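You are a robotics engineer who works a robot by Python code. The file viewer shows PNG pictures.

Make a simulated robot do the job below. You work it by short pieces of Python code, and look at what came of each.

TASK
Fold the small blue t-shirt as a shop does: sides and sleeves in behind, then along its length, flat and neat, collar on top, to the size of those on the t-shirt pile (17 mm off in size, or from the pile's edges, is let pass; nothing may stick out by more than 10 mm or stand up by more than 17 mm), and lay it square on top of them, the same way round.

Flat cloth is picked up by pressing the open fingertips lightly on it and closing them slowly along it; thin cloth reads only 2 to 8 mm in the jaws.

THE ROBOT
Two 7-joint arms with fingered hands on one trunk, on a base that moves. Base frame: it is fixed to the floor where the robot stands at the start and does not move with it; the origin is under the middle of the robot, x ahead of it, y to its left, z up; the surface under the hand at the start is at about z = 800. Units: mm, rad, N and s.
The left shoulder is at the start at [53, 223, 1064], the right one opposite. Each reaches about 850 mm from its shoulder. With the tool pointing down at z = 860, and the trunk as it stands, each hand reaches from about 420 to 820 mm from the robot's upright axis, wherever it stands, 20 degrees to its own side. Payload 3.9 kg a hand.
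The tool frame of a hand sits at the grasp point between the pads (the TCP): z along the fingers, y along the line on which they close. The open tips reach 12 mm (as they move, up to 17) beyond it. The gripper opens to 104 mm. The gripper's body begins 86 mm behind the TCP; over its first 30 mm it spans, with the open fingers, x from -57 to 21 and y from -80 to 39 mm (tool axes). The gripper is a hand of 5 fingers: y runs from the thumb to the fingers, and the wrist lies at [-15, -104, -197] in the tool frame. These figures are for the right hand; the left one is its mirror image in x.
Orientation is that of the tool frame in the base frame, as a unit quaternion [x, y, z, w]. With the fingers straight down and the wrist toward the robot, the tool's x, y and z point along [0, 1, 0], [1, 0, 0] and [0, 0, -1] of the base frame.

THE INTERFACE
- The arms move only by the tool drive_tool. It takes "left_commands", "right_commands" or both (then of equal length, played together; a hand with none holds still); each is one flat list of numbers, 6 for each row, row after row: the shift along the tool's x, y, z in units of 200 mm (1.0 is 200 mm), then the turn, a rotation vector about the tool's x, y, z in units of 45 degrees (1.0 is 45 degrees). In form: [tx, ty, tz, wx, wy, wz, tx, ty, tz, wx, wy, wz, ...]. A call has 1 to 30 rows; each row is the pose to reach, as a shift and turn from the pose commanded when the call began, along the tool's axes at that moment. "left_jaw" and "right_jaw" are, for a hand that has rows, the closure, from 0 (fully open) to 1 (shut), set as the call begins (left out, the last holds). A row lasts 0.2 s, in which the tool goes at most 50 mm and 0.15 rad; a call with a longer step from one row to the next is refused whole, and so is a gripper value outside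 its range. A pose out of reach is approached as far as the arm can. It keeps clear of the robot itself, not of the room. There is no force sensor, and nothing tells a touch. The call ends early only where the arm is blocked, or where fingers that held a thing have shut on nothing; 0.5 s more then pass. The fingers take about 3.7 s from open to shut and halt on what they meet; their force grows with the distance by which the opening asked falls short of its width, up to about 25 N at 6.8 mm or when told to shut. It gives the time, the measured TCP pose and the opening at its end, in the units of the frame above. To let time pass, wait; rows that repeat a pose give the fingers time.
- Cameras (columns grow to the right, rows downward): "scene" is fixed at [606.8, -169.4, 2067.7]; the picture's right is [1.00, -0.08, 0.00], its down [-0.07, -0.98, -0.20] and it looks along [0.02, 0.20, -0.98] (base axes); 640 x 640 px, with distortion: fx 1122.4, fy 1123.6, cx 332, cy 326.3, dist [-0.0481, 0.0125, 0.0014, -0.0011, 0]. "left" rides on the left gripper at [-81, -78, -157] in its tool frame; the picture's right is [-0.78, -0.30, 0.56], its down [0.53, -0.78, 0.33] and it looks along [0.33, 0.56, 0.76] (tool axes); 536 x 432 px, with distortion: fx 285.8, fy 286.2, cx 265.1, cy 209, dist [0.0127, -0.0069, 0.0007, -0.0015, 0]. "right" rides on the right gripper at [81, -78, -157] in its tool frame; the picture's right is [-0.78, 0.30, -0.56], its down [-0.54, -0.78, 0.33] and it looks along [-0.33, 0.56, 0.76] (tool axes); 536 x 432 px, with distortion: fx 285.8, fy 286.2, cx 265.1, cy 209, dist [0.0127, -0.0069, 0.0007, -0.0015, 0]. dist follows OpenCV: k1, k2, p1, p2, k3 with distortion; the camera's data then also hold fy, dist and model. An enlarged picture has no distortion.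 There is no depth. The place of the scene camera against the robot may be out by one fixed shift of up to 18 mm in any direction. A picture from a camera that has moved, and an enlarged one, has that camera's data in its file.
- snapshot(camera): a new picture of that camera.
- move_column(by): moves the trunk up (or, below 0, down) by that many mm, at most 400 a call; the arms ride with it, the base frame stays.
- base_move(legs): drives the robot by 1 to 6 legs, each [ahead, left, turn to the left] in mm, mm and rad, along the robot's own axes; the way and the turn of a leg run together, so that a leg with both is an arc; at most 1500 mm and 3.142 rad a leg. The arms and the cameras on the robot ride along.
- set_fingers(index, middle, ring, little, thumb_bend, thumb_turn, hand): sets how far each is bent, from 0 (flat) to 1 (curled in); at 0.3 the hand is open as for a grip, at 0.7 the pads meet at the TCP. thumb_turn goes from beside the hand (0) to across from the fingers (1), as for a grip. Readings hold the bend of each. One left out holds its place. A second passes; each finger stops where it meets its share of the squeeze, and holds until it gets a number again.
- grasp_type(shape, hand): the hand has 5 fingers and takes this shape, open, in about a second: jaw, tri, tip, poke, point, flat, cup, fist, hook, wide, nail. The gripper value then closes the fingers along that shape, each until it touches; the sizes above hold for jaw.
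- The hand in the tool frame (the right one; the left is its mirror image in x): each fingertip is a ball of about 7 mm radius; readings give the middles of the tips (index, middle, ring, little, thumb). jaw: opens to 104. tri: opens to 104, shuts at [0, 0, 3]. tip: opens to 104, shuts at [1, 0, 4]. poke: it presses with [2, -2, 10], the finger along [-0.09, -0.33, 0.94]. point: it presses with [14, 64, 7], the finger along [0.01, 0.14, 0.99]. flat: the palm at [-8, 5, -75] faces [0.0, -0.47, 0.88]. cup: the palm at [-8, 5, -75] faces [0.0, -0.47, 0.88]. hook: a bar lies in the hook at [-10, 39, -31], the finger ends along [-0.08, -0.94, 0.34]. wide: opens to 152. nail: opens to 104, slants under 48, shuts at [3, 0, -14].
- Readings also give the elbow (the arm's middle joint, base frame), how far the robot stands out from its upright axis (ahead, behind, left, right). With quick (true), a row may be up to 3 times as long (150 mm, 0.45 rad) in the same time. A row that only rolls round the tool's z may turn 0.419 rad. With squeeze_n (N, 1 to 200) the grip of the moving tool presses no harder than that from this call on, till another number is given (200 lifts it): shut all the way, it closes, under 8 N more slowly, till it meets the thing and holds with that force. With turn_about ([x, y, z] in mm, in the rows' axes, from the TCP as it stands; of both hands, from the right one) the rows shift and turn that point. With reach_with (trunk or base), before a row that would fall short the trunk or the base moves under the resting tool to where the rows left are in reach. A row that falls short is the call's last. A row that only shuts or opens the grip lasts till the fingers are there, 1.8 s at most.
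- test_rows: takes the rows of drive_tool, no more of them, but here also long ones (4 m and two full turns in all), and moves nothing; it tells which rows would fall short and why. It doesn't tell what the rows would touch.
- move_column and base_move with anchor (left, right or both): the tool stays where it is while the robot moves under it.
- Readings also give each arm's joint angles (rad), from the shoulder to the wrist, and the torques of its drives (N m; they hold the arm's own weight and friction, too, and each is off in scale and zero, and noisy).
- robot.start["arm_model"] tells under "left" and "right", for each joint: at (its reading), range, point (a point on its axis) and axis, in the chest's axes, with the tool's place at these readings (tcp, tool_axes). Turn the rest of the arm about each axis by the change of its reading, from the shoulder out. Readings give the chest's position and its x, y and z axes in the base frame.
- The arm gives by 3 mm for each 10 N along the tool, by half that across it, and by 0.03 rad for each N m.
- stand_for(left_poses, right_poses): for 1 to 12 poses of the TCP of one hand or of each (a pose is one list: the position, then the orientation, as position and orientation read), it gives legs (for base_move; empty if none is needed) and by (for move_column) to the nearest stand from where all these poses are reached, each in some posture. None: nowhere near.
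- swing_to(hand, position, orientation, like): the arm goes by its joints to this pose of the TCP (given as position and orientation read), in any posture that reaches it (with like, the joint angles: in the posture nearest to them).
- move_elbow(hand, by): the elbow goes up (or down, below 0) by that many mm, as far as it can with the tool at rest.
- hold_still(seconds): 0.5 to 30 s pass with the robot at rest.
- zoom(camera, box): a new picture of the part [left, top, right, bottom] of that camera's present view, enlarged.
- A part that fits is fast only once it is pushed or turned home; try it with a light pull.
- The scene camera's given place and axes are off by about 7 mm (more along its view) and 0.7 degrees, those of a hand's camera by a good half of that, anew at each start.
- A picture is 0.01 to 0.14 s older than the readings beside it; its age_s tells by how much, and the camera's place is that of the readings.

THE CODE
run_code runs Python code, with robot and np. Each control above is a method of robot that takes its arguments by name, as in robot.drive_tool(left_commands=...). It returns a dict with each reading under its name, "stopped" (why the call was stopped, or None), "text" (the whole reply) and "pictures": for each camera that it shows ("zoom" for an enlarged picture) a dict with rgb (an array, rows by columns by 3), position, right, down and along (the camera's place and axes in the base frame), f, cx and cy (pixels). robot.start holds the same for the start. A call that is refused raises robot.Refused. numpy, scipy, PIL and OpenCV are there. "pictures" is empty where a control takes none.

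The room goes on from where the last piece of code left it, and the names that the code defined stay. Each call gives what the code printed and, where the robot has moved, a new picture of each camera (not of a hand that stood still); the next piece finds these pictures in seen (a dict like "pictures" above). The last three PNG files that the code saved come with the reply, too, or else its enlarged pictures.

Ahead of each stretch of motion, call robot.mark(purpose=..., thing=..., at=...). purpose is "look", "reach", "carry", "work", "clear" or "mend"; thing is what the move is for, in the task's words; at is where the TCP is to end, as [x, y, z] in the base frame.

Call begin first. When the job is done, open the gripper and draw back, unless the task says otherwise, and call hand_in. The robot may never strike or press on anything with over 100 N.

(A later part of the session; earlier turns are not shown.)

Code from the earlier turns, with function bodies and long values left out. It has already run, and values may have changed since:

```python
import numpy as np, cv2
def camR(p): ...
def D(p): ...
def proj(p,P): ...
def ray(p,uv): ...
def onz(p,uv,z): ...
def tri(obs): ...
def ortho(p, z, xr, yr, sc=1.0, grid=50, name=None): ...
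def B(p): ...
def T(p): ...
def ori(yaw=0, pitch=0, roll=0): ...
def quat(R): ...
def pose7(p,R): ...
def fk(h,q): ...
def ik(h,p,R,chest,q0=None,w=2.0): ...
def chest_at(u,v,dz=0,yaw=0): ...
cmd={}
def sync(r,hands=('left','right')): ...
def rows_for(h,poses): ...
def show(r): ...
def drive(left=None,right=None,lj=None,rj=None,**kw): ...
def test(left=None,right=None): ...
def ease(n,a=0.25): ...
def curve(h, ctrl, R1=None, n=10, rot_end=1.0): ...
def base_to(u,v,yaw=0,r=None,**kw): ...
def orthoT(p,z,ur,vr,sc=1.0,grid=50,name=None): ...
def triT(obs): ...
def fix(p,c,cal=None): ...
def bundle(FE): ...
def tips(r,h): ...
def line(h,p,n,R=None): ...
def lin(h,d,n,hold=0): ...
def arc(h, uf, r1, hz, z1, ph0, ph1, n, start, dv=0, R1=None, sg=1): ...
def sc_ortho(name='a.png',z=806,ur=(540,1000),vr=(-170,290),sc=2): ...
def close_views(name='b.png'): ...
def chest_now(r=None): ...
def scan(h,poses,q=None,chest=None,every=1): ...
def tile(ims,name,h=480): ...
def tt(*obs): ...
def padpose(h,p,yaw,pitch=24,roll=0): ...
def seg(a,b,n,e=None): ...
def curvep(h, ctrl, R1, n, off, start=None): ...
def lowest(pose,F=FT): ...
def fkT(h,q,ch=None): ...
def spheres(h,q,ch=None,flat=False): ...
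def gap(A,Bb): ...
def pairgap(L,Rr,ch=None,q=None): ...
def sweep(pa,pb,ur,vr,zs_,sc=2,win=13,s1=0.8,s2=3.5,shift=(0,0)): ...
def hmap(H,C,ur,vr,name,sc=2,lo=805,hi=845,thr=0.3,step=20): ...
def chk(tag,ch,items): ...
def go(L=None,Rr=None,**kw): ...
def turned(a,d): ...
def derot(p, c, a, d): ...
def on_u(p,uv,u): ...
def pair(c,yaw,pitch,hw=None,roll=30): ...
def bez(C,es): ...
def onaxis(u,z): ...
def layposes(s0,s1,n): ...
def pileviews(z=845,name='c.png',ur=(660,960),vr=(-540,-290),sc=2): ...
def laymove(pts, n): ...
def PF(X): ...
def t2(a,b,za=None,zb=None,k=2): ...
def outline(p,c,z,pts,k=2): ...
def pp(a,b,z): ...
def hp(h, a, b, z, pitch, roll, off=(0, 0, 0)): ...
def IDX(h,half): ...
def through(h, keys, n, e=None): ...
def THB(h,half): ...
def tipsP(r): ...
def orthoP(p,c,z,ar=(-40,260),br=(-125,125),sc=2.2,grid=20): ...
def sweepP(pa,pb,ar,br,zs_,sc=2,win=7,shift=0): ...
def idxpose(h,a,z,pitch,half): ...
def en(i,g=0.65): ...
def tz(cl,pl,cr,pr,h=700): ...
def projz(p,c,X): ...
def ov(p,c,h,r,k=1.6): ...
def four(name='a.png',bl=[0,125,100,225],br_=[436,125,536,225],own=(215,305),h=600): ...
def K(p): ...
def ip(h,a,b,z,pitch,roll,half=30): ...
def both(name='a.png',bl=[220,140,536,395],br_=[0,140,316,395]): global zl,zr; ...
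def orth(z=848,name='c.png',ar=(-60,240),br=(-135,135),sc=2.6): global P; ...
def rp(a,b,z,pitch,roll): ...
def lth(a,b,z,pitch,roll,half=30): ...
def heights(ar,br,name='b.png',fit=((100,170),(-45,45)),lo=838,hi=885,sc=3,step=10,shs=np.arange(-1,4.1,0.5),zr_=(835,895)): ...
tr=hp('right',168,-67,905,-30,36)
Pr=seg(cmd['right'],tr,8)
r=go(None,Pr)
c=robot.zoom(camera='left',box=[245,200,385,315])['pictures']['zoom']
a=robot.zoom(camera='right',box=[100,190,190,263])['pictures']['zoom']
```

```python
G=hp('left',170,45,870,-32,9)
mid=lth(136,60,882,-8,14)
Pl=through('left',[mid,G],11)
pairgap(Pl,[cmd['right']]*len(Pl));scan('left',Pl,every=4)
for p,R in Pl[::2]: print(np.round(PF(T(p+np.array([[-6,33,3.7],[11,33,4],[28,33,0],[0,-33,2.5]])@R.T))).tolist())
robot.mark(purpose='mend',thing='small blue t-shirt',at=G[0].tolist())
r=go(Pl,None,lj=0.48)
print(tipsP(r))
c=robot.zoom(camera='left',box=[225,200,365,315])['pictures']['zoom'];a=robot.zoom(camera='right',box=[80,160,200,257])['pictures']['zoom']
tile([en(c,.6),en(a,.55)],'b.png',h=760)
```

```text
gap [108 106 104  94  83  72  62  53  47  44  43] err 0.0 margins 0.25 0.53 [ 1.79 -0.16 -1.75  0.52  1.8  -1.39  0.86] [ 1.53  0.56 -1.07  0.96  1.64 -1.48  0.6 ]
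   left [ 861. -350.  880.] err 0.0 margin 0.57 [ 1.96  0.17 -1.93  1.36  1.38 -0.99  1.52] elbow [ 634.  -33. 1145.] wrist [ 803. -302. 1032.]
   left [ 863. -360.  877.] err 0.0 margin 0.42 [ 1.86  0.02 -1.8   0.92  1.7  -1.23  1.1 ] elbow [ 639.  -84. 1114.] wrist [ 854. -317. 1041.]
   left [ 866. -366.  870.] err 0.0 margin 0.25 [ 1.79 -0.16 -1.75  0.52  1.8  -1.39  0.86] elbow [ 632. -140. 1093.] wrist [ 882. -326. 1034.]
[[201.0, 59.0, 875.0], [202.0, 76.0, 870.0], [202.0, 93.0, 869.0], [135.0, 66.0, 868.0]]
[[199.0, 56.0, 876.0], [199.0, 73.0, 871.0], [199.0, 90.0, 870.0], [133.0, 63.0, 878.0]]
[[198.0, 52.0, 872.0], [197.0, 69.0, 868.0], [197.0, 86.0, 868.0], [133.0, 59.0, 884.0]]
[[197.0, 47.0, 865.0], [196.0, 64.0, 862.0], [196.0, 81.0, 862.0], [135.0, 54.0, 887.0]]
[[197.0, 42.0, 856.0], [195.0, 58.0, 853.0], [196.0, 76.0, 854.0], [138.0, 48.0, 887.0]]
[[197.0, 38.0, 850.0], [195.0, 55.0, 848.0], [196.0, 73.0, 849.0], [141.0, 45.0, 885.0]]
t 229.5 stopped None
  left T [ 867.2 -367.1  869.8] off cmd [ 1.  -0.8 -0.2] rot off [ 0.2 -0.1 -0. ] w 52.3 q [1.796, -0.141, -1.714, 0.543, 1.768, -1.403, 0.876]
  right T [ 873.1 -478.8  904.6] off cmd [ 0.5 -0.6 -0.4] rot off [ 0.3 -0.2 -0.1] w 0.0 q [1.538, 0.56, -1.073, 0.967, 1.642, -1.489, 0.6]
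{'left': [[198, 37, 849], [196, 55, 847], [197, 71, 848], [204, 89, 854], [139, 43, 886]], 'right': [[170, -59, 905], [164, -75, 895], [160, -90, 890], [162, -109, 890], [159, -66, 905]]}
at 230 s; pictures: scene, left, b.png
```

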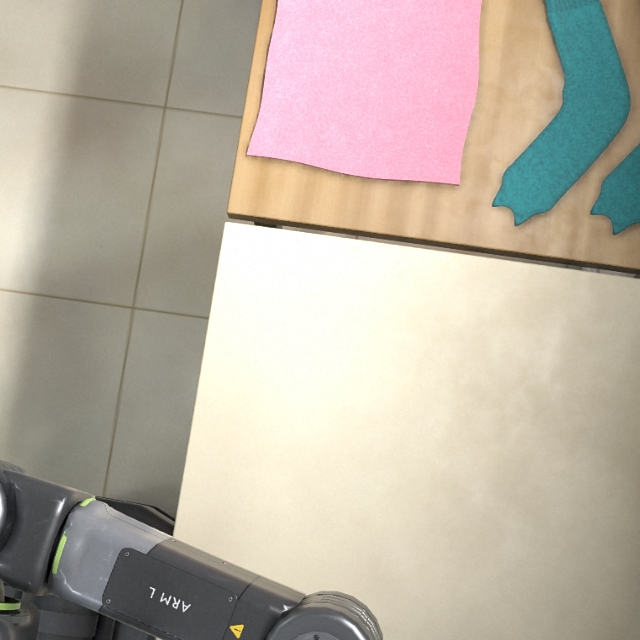

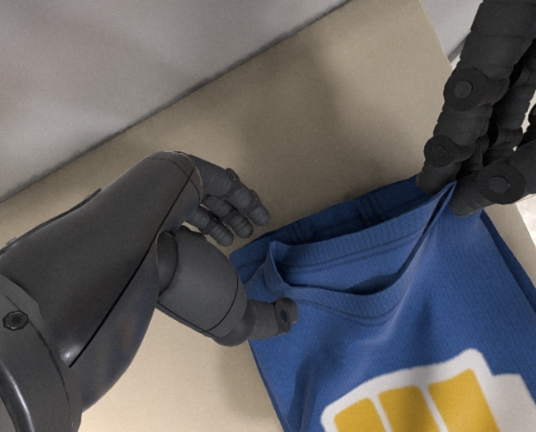

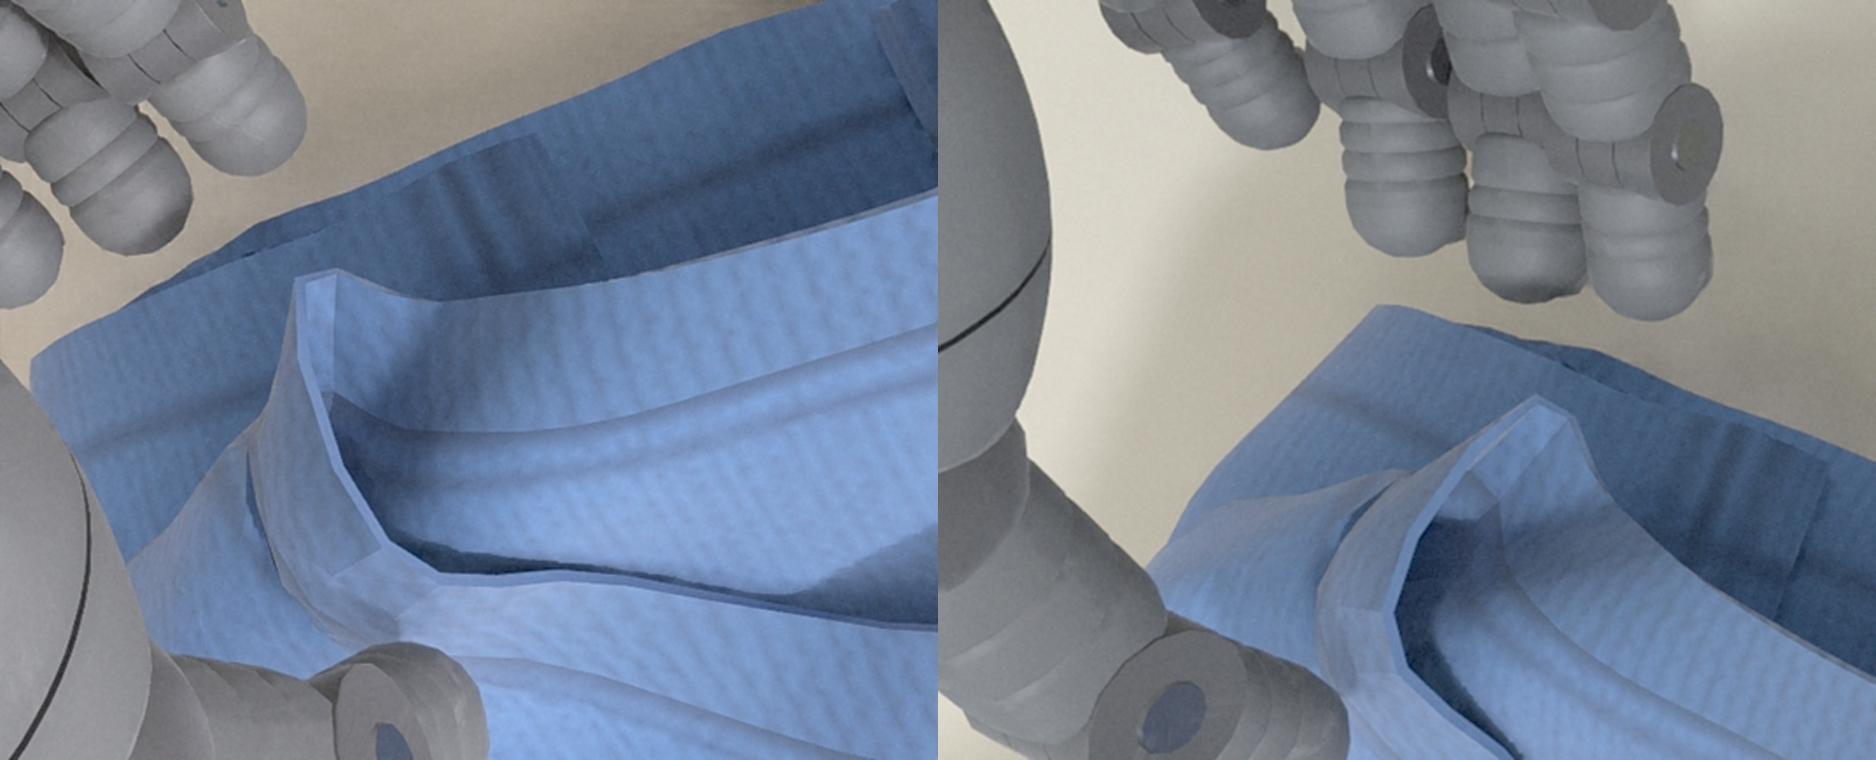

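```python
print('tip',tz(c,(297,279),a,(1536-938,396),h=760),tz(c,(338,269),a,(1572-938,412),h=760))
print('band base corner',tz(c,(333,395),a,(1500-938,505),h=760))
print('rib base',tz(c,(250,432),a,(1405-938,472),h=760))
print('crest',tz(c,(388,546),a,(1385-938,612),h=760))
print('hem corner',tz(c,(30,360),a,(1380-938,306),h=760),'flap',tz(c,(535,133),a,(1828-938,455),h=760))
both(bl=[220,140,536,395],br_=[0,140,316,395])
H,C=heights((60,200),(-100,110),name='b.png',shs=np.arange(0,6.1,0.5),hi=905,zr_=(835,915))
```

```text
tip (array([180.2,  40. , 861.3]), np.float64(6.9)) (array([179.3,  35.9, 860.1]), np.float64(5.8))
band base corner (array([166.7,  44.7, 853.6]), np.float64(7.4))
rib base (array([168.2,  52.3, 861.7]), np.float64(8.1))
crest (array([154.4,  41.2, 875.5]), np.float64(7.6))
hem corner (array([184.6,  84.4, 827.2]), np.float64(6.0)) flap (array([181.5,  13. , 841.3]), np.float64(3.9))
shift (np.float32(0.70297915), np.float64(3.0))
at 230 s; pictures: a.png, b.png
```

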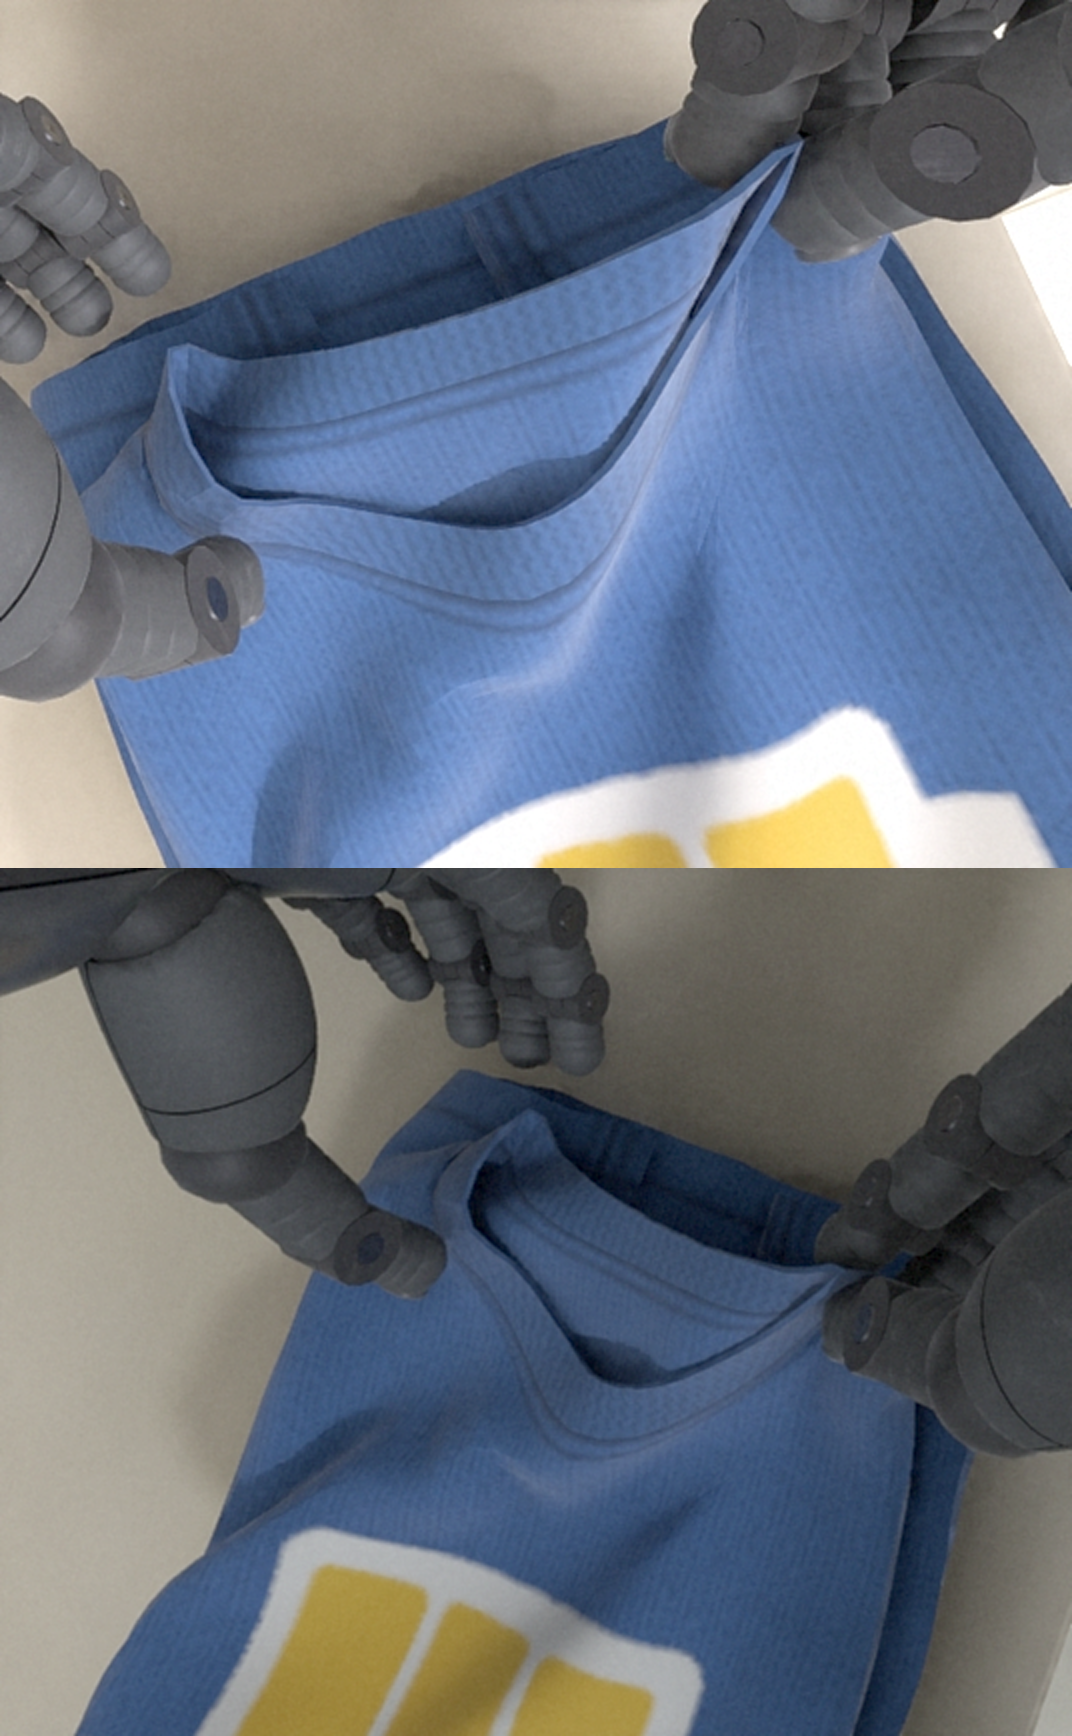

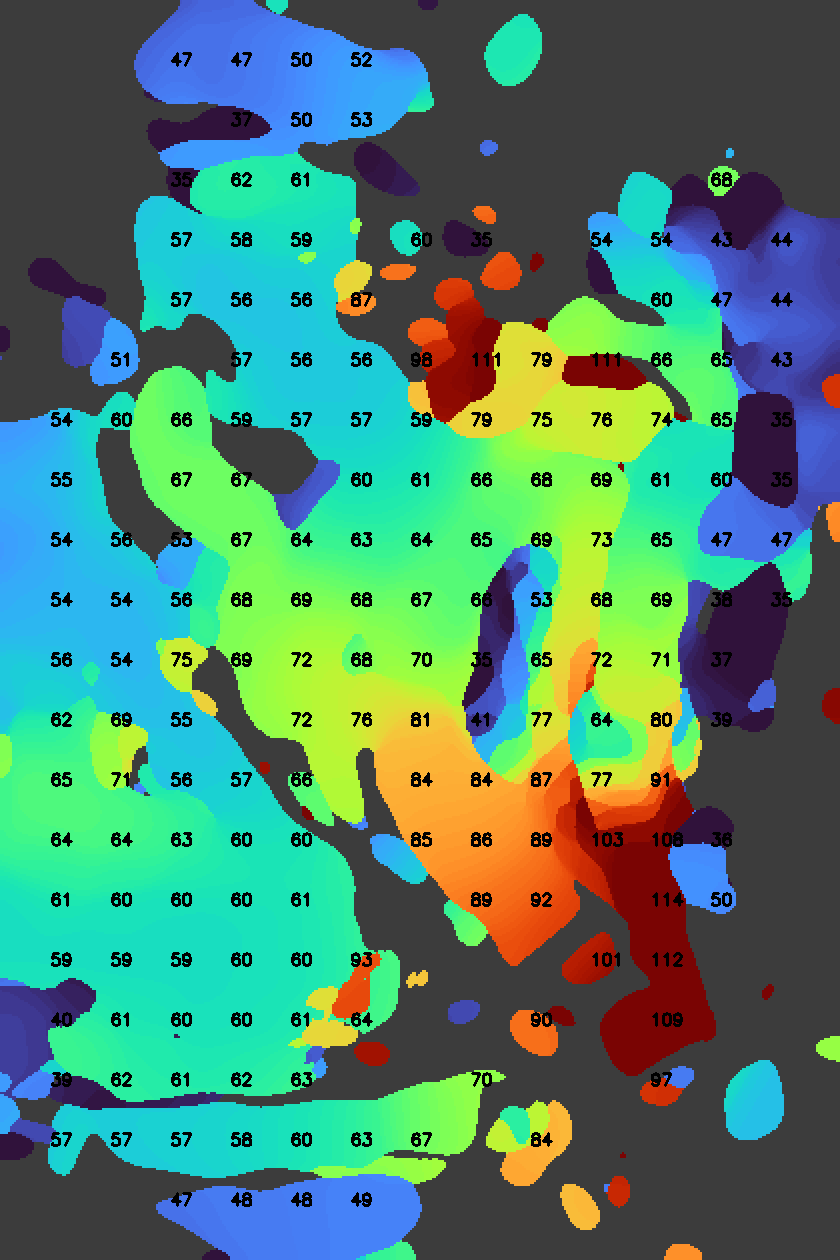

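```python
def off(h,da,db,dz,base=None):
    p,R=base or cmd[h];return (p+B(pp(da,db,dz))-B(pp(0,0,0)),R)
A=[-3,-5.5,-7,-7.5,-7,-5.5,-4,-3,-2.5,-2.5,-2.5];Z=[0,-.5,-1,-1.2,-1,-.5,0,0.3,.5,.5,.5]
Pl=[off('left',x,1.0,z) for x,z in zip(A,Z)]
robot.mark(purpose='mend',thing='small blue t-shirt',at=Pl[-1][0].tolist())
r=go(Pl,None,lj=1.0,squeeze_n=10)
print(tipsP(r),r['left_bend'])
c=robot.zoom(camera='left',box=[205,200,345,315])['pictures']['zoom'];a=robot.zoom(camera='right',box=[80,160,200,257])['pictures']['zoom']
tile([en(c,.6),en(a,.55)],'b.png',h=760)
```

```text
t 232.3 stopped None
  left T [ 864.7 -366.4  869.9] off cmd [ 1.1 -0.8 -0.6] rot off [-0.1 -0.1  0. ] w 0.0 q [1.784, -0.12, -1.656, 0.588, 1.703, -1.415, 0.906]
  right T [ 873.1 -478.7  904.7] off cmd [ 0.6 -0.4 -0.3] rot off [ 0.3 -0.2 -0.1] w 0.0 q [1.539, 0.56, -1.073, 0.969, 1.642, -1.491, 0.6]
{'left': [[169, 39, 867], [167, 55, 863], [166, 72, 866], [172, 89, 874], [157, 45, 872]], 'right': [[171, -59, 905], [164, -75, 895], [161, -90, 891], [162, -109, 890], [159, -66, 905]]} [0.7, 0.71, 0.72, 0.72, 0.7, 1.0]
at 233 s; pictures: scene, left, b.png
```

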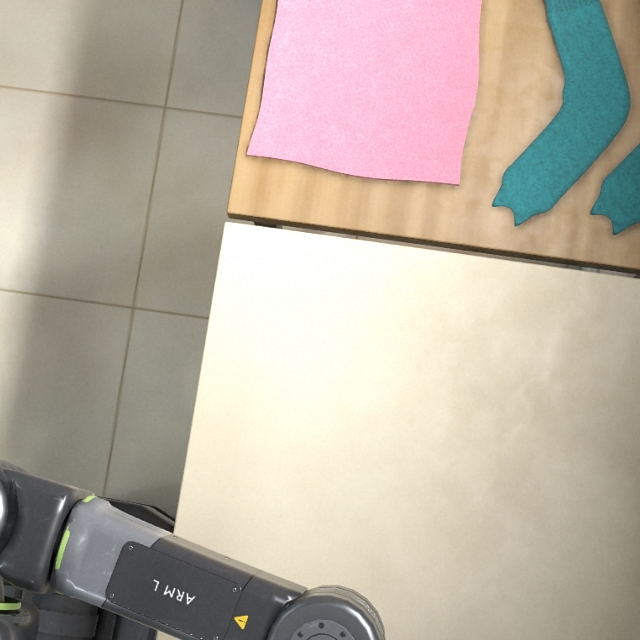

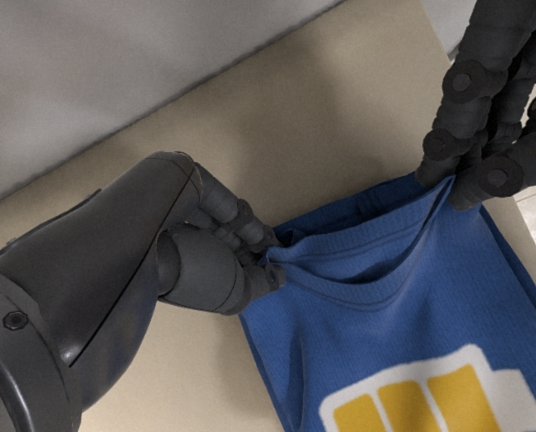

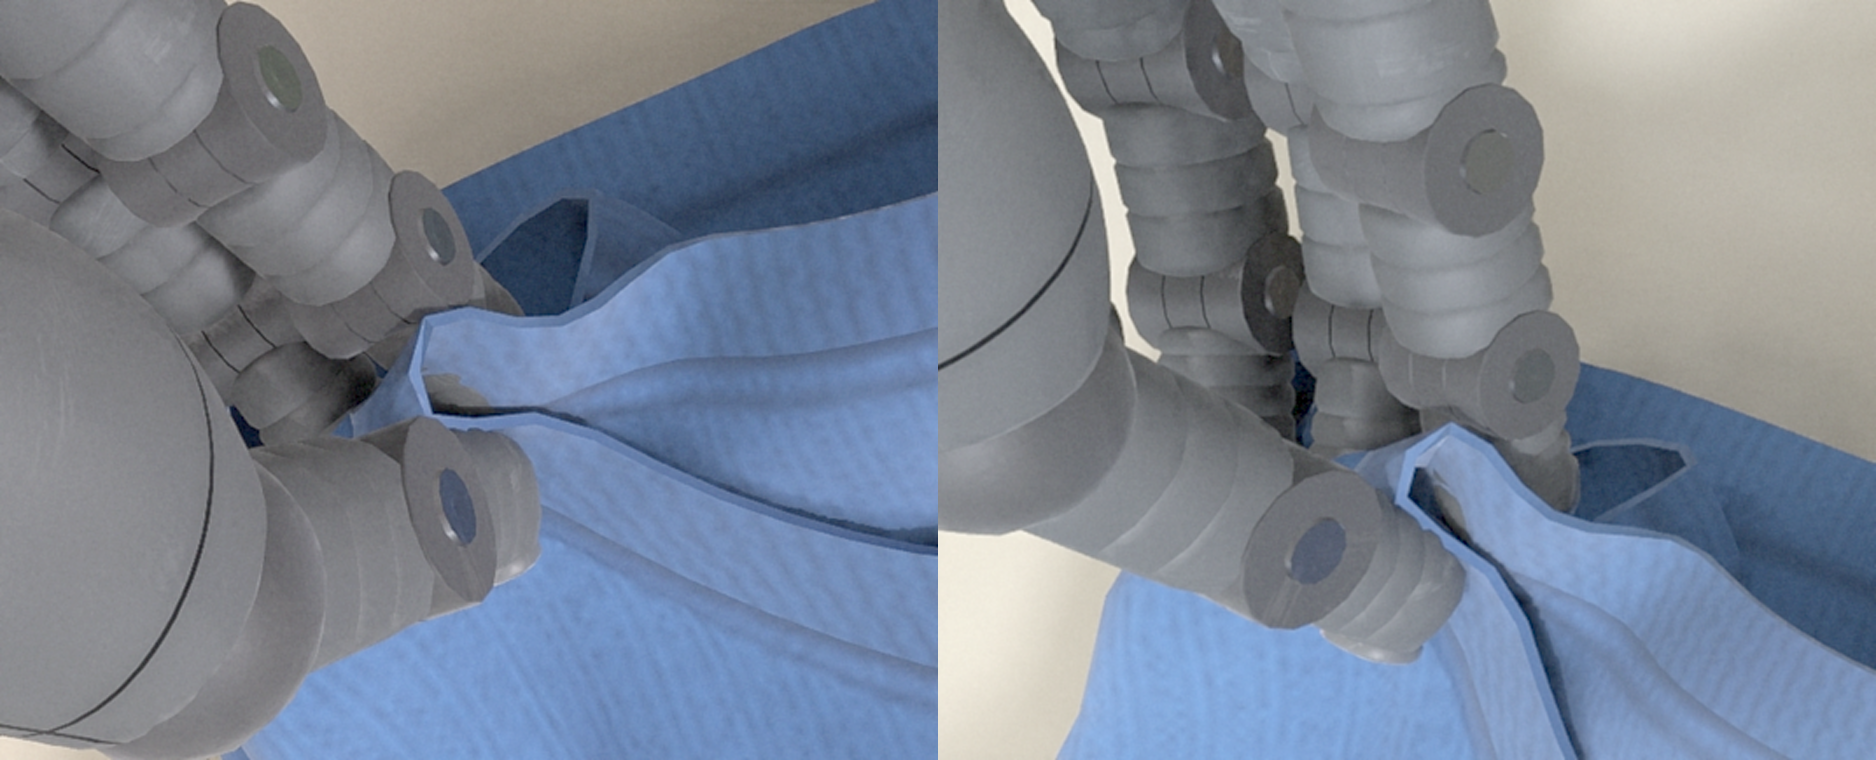

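```python
Lk=[hp('left',181,49,865,-28,11),hp('left',190,55,866,-24,13),hp('left',194,58,869,-22,14)]
Pl=through('left',Lk,12)
Pr=through('right',[hp('right',177,-66.5,887,-28,27),hp('right',183,-66,868,-26,19)],12)
pairgap(Pl,Pr);scan('left',Pl,every=4);scan('right',Pr,every=6)
robot.mark(purpose='mend',thing='small blue t-shirt',at=Pl[-1][0].tolist())
r=go(Pl,Pr)
print(tipsP(r))
both(bl=[220,140,536,395],br_=[0,150,316,405]);orth(z=855)
```

```text
gap [43 40 36 32 27 23 19 16 13 10  9  8] err 0.0 margins 0.28 0.52 [ 1.8   0.04 -1.69  0.86  1.6  -1.21  1.07] [ 1.58  0.47 -1.2   0.93  1.47 -1.46  0.48]
   left [ 873. -363.  866.] err 0.0 margin 0.31 [ 1.78 -0.09 -1.66  0.64  1.68 -1.36  0.93] elbow [ 639. -119. 1085.] wrist [ 880. -320. 1030.]
   left [ 883. -357.  866.] err 0.0 margin 0.38 [ 1.78 -0.02 -1.68  0.76  1.64 -1.27  1.01] elbow [ 642.  -96. 1087.] wrist [ 877. -310. 1028.]
   left [ 889. -352.  869.] err 0.0 margin 0.44 [ 1.8   0.04 -1.69  0.86  1.6  -1.21  1.07] elbow [ 643.  -78. 1091.] wrist [ 873. -301. 1030.]
   right [ 881. -477.  887.] err 0.0 margin 0.53 [ 1.57  0.51 -1.14  0.93  1.55 -1.48  0.53] elbow [ 588. -659. 1030.] wrist [ 886. -560. 1035.]
   right [ 887. -476.  868.] err 0.0 margin 0.55 [ 1.58  0.47 -1.2   0.93  1.47 -1.46  0.48] elbow [ 594. -648. 1032.] wrist [ 890. -540. 1025.]
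t 235.5 stopped None
  left T [ 889.6 -351.5  869. ] off cmd [ 0.5  0.1 -0. ] rot off [ 0.2 -0.1  0.1] w 0.0 q [1.791, 0.044, -1.676, 0.867, 1.59, -1.216, 1.066]
  right T [ 887.7 -475.9  867.9] off cmd [ 0.3  0.2 -0.1] rot off [ 0.2 -0.   0.1] w 0.0 q [1.587, 0.476, -1.222, 0.937, 1.491, -1.449, 0.487]
{'left': [[197, 50, 865], [194, 67, 861], [192, 84, 863], [195, 103, 870], [183, 57, 869]], 'right': [[184, -58, 866], [181, -76, 860], [179, -92, 860], [183, -110, 865], [173, -66, 868]]}
at 236 s; pictures: scene, right, left, a.png, c.png
```

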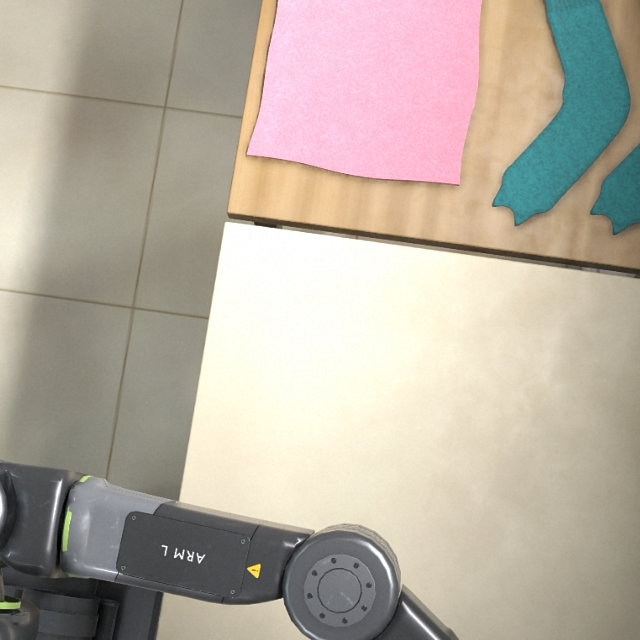

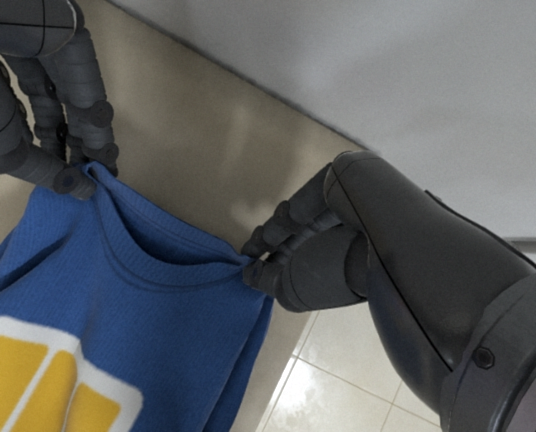

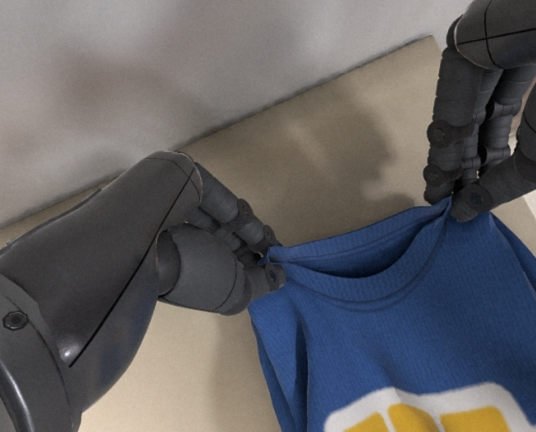

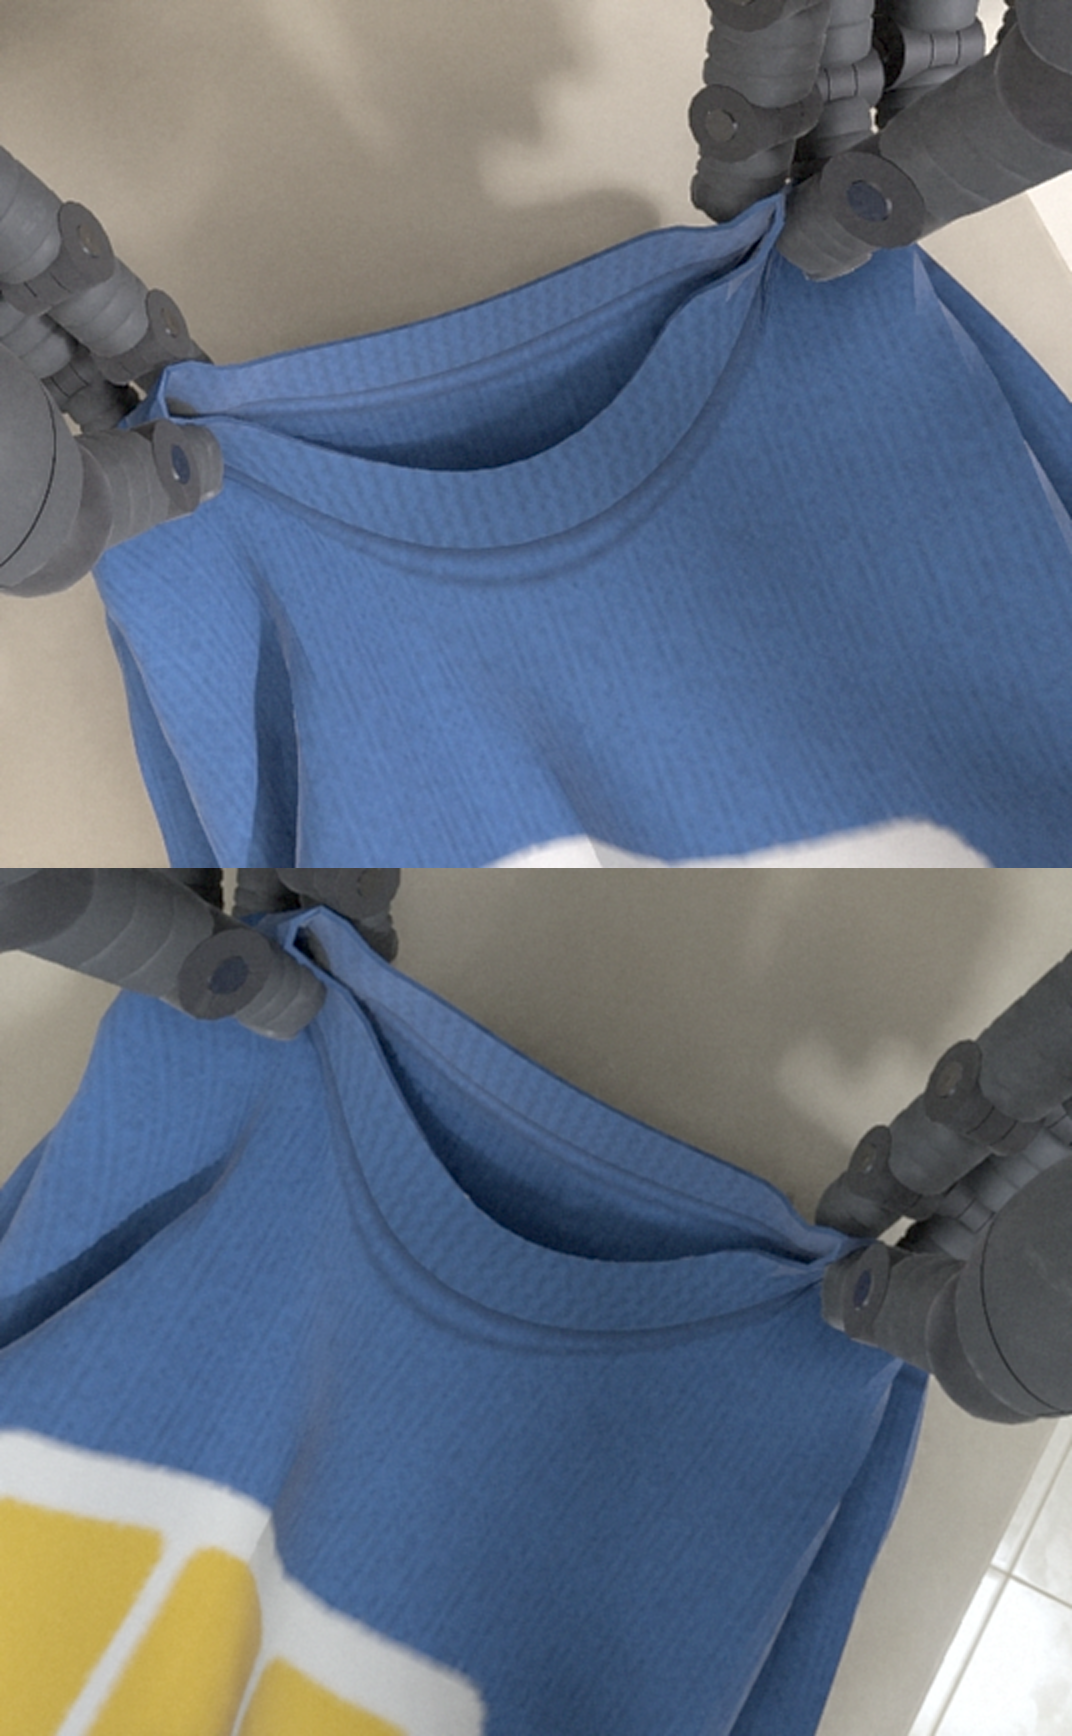

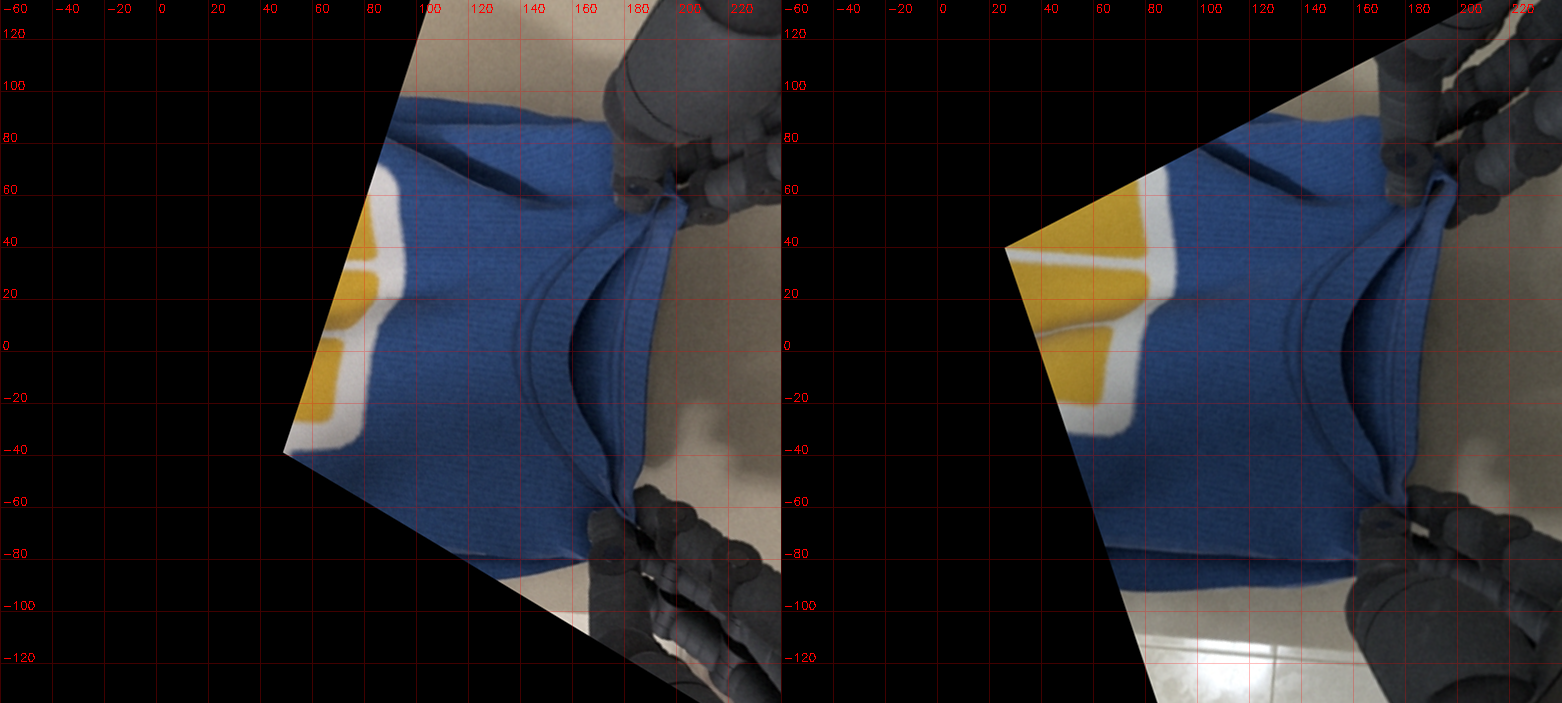

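```python
def rel(h,a0,b0,pitch,roll):
    sg=1 if h=='left' else -1
    return [hp(h,a0+x,b0+sg*y,z,pitch+dp,roll+dr) for x,y,z,dp,dr in ((2,0,869,0,0),(5,.5,869.5,.5,1),(8,1,870.5,1,2),(11,1.5,872,2,3),(14,2,874.5,3,4),(16,3,878,4,5),(17,4,884,5,6),(17,6,893,6,7),(16,9,906,7,8))]
Pl=rel('left',194,58,-22,14);Pr=rel('right',183,-66,-26,19)
VL=hp('left',55,120,1000,-10,30);VR=hp('right',55,-120,1000,-10,30)
keep=dict(cmd);cmd['left']=Pl[-1];cmd['right']=Pr[-1]
e=[.09,.2,.33,.47,.61,.74,.85,.93,.98,1]
Pl2=through('left',[hp('left',185,80,955,-13,25),VL],10,e);Pr2=through('right',[hp('right',175,-86,955,-15,28),VR],10,e);cmd.update(keep)
pairgap(Pl+Pl2,Pr+Pr2)
for h,Pp in (('left',Pl),('right',Pr)):
    q=scan(h,Pp[:7],every=7);S=spheres(h,q);print('max u',np.max(S[0][:,0]+S[1]))
scan('left',Pl+Pl2,every=19);scan('right',Pr+Pr2,every=19)
```

```text
gap [  8  15  22  29  36  44  53  63  75  86  99 116 133 151 169 185 196 204
 207] err 0.0 margins 0.43 0.56 [ 2.04  0.59 -1.6   1.94  1.39 -1.15  1.78] [ 1.55  1.08 -0.99  1.73  1.68 -1.36  0.74]
   left [ 906. -346.  884.] err 0.0 margin 0.53 [ 1.8   0.12 -1.67  0.97  1.54 -1.1   1.15] elbow [ 644.  -49. 1093.] wrist [ 873. -282. 1038.]
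max u 975.2767877197518
   right [ 905. -479.  884.] err 0.0 margin 0.65 [ 1.57  0.51 -1.16  0.93  1.52 -1.36  0.47] elbow [ 588. -658. 1032.] wrist [ 892. -558. 1033.]
max u 978.4646549320439
   left [ 746. -300. 1000.] err 0.0 margin 0.57 [ 2.04  0.59 -1.6   1.94  1.39 -1.15  1.78] elbow [ 590.   99. 1159.] wrist [ 691. -214. 1136.]
   right [ 764. -540. 1000.] err 0.0 margin 0.65 [ 1.55  1.08 -0.99  1.73  1.68 -1.36  0.74] elbow [ 459. -791. 1050.] wrist [ 722. -633. 1136.]
at 236 s; pictures: none, as the robot has not moved
```

```python
robot.mark(purpose='clear',thing='small blue t-shirt',at=VL[0].tolist())
r=go(Pl+Pl2,Pr+Pr2,lj=0.62,rj=0.62)
P={c_:robot.snapshot(camera=c_)['pictures'][c_] for c_ in('left','right')}
orth(z=855,ar=(-80,240))
def find_box(p,c_,pts,pad=8):
    uv=proj(fix(p,c_),np.array([B(pp(*x)) for x in pts]));lo=np.maximum(uv.min(0)-pad,0);hi=np.minimum(uv.max(0)+pad,[536,432])
    return [int(lo[0]),int(lo[1]),int(hi[0]),int(hi[1])]
pts=[(a_,b_,z_) for a_ in(-55,220) for b_ in(-100,115) for z_ in(800,875)]
both(bl=find_box(P['left'],'left',pts),br_=find_box(P['right'],'right',pts))
```

```text
t 239.9 stopped None
  left T [ 746.6 -299.6  999.8] off cmd [ 0.7  0.6 -0.2] rot off [-0.1 -0.  -0.1] w 39.2 q [2.046, 0.599, -1.595, 1.944, 1.395, -1.15, 1.777]
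  right T [ 764.3 -539.7  999.5] off cmd [ 0.5 -0.1 -0.5] rot off [0.3 0.2 0.1] w 38.5 q [1.546, 1.075, -0.979, 1.723, 1.677, -1.363, 0.745]
at 240 s; pictures: scene, right, left, c.png, a.png
```

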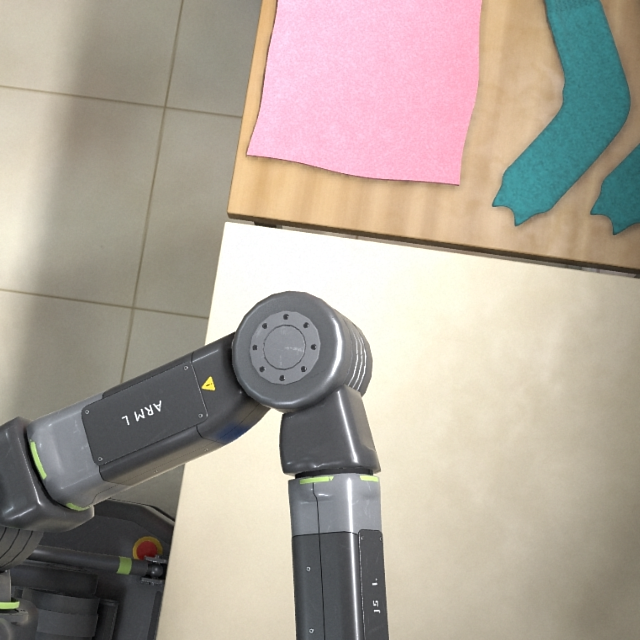

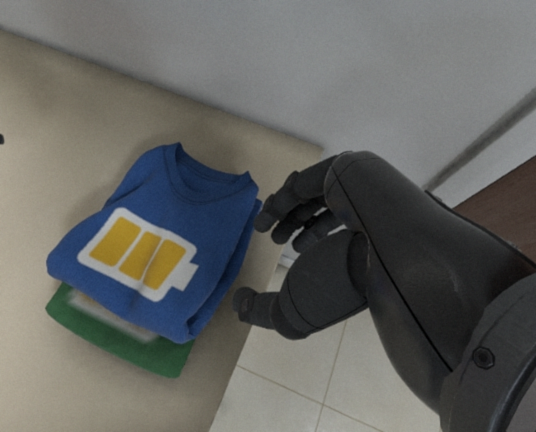

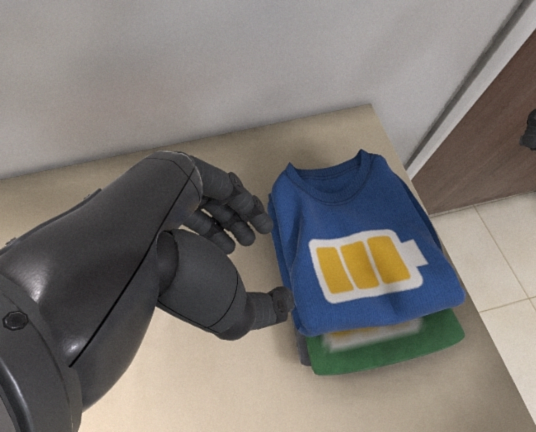

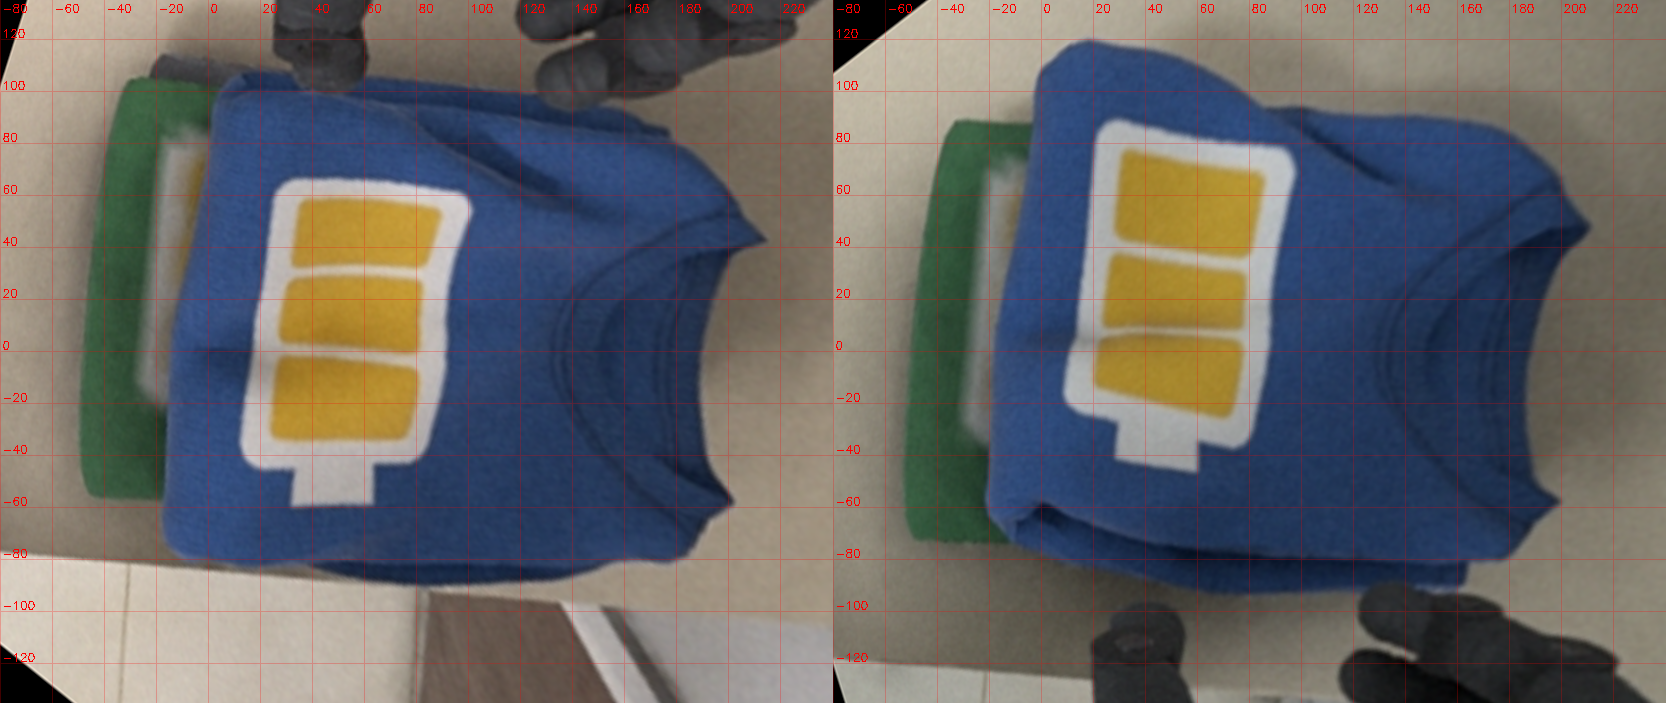

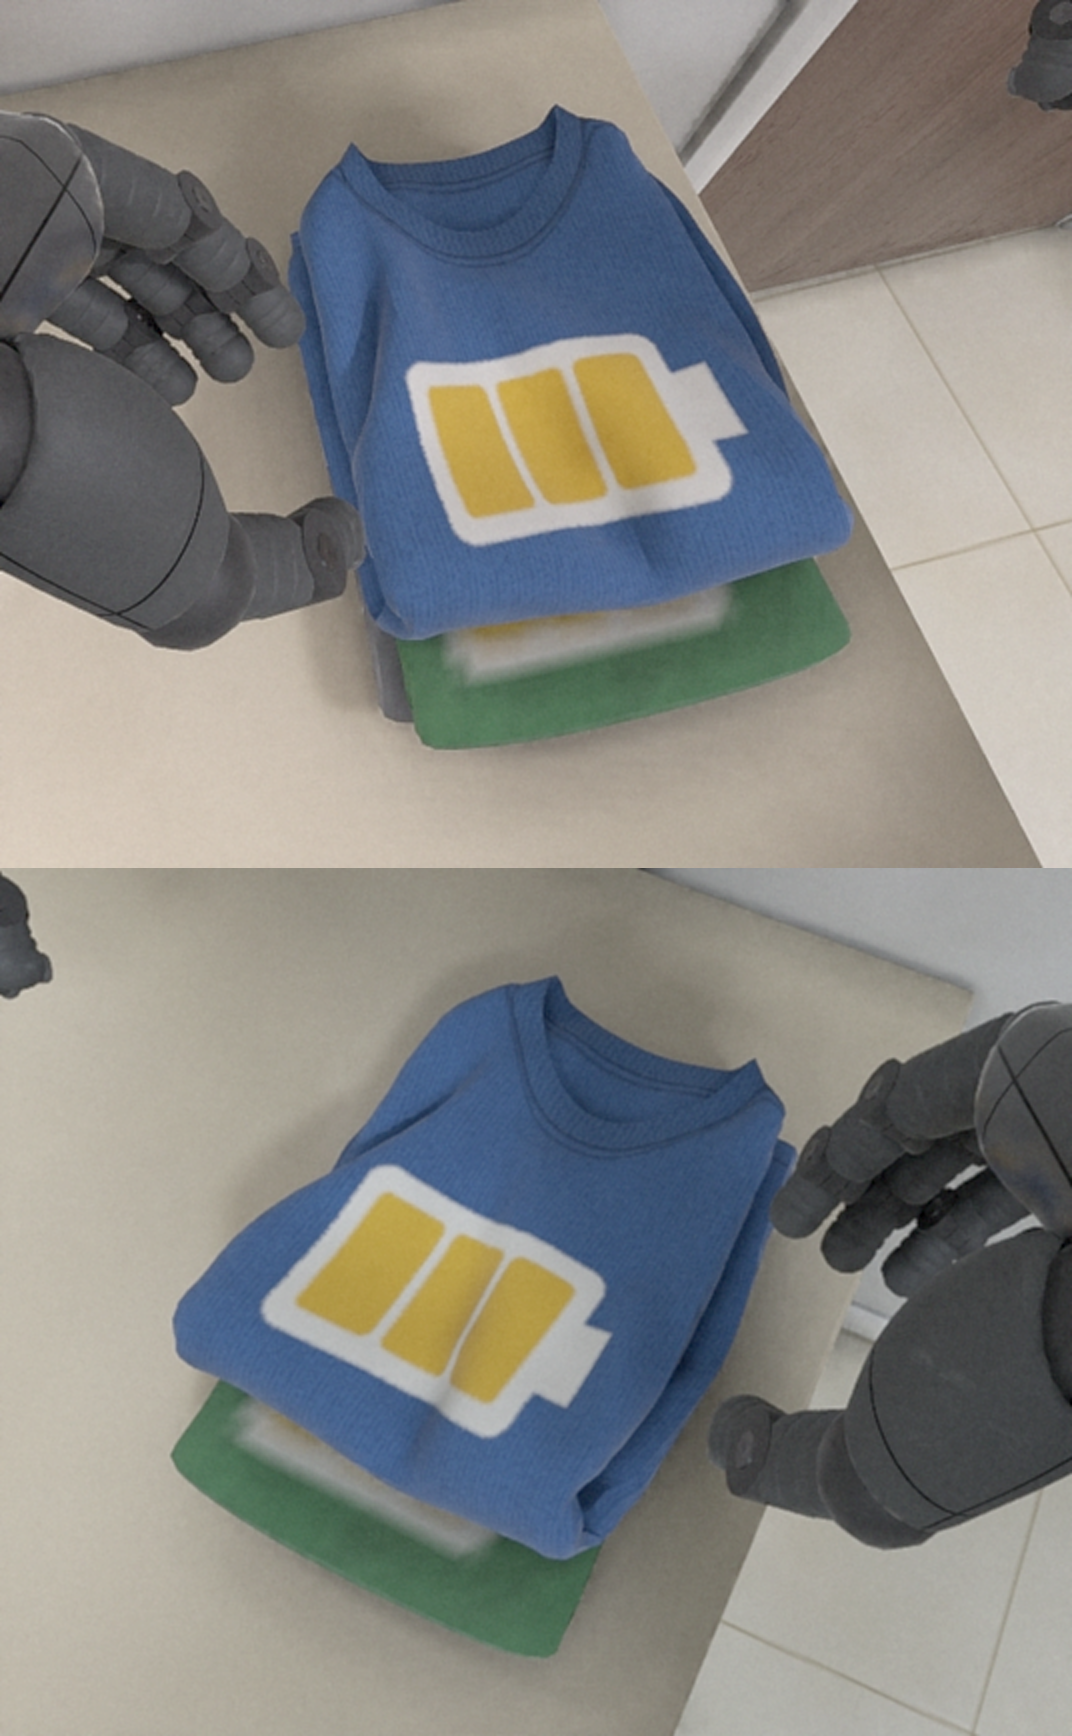

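```python
for n,a_,b_ in (('green NL',(428,745),(172,1456)),('green NR',(850,632),(553,1655)),('tipL',(352,143),(555,976)),('tipR',(556,105),(755,1059)),('shR',(622,128),(785,1105)),
                ('print NL',(462,540),(264,1308)),('print NR',(728,492),(500,1436)),('print FL',(408,368),(385,1165)),('print FR',(655,338),(606,1288)),('nub',(748,432),(568,1406))):
    print(n,t2(a_,(b_[0],b_[1]-868)))
H,C=heights((-60,220),(-110,130),name='b.png',fit=((0,190),(-60,60)),shs=np.arange(0,6.1,0.5),lo=830,hi=895,zr_=(820,905),sc=2,step=20)
```

```text
green NL (array([-35.1, 101.1, 833.6]), np.float64(1.5))
green NR (array([-50.7, -68.6, 832.5]), np.float64(3.6))
tipL (array([207.9,  44. , 861.8]), np.float64(1.3))
tipR (array([200.3, -58.5, 854.8]), np.float64(1.0))
shR (array([178. , -80.1, 858.5]), np.float64(1.0))
print NL (array([ 25.6,  69.7, 881.3]), np.float64(1.9))
print NR (array([ 11.6, -29.6, 876. ]), np.float64(1.5))
print FL (array([ 93. ,  62.5, 873.2]), np.float64(1.9))
print FR (array([ 75.7, -40. , 864.2]), np.float64(1.4))
nub (array([ 28.7, -48. , 876.2]), np.float64(1.6))
shift (np.float32(0.6048414), np.float64(3.0))
at 240 s; pictures: b.png
```

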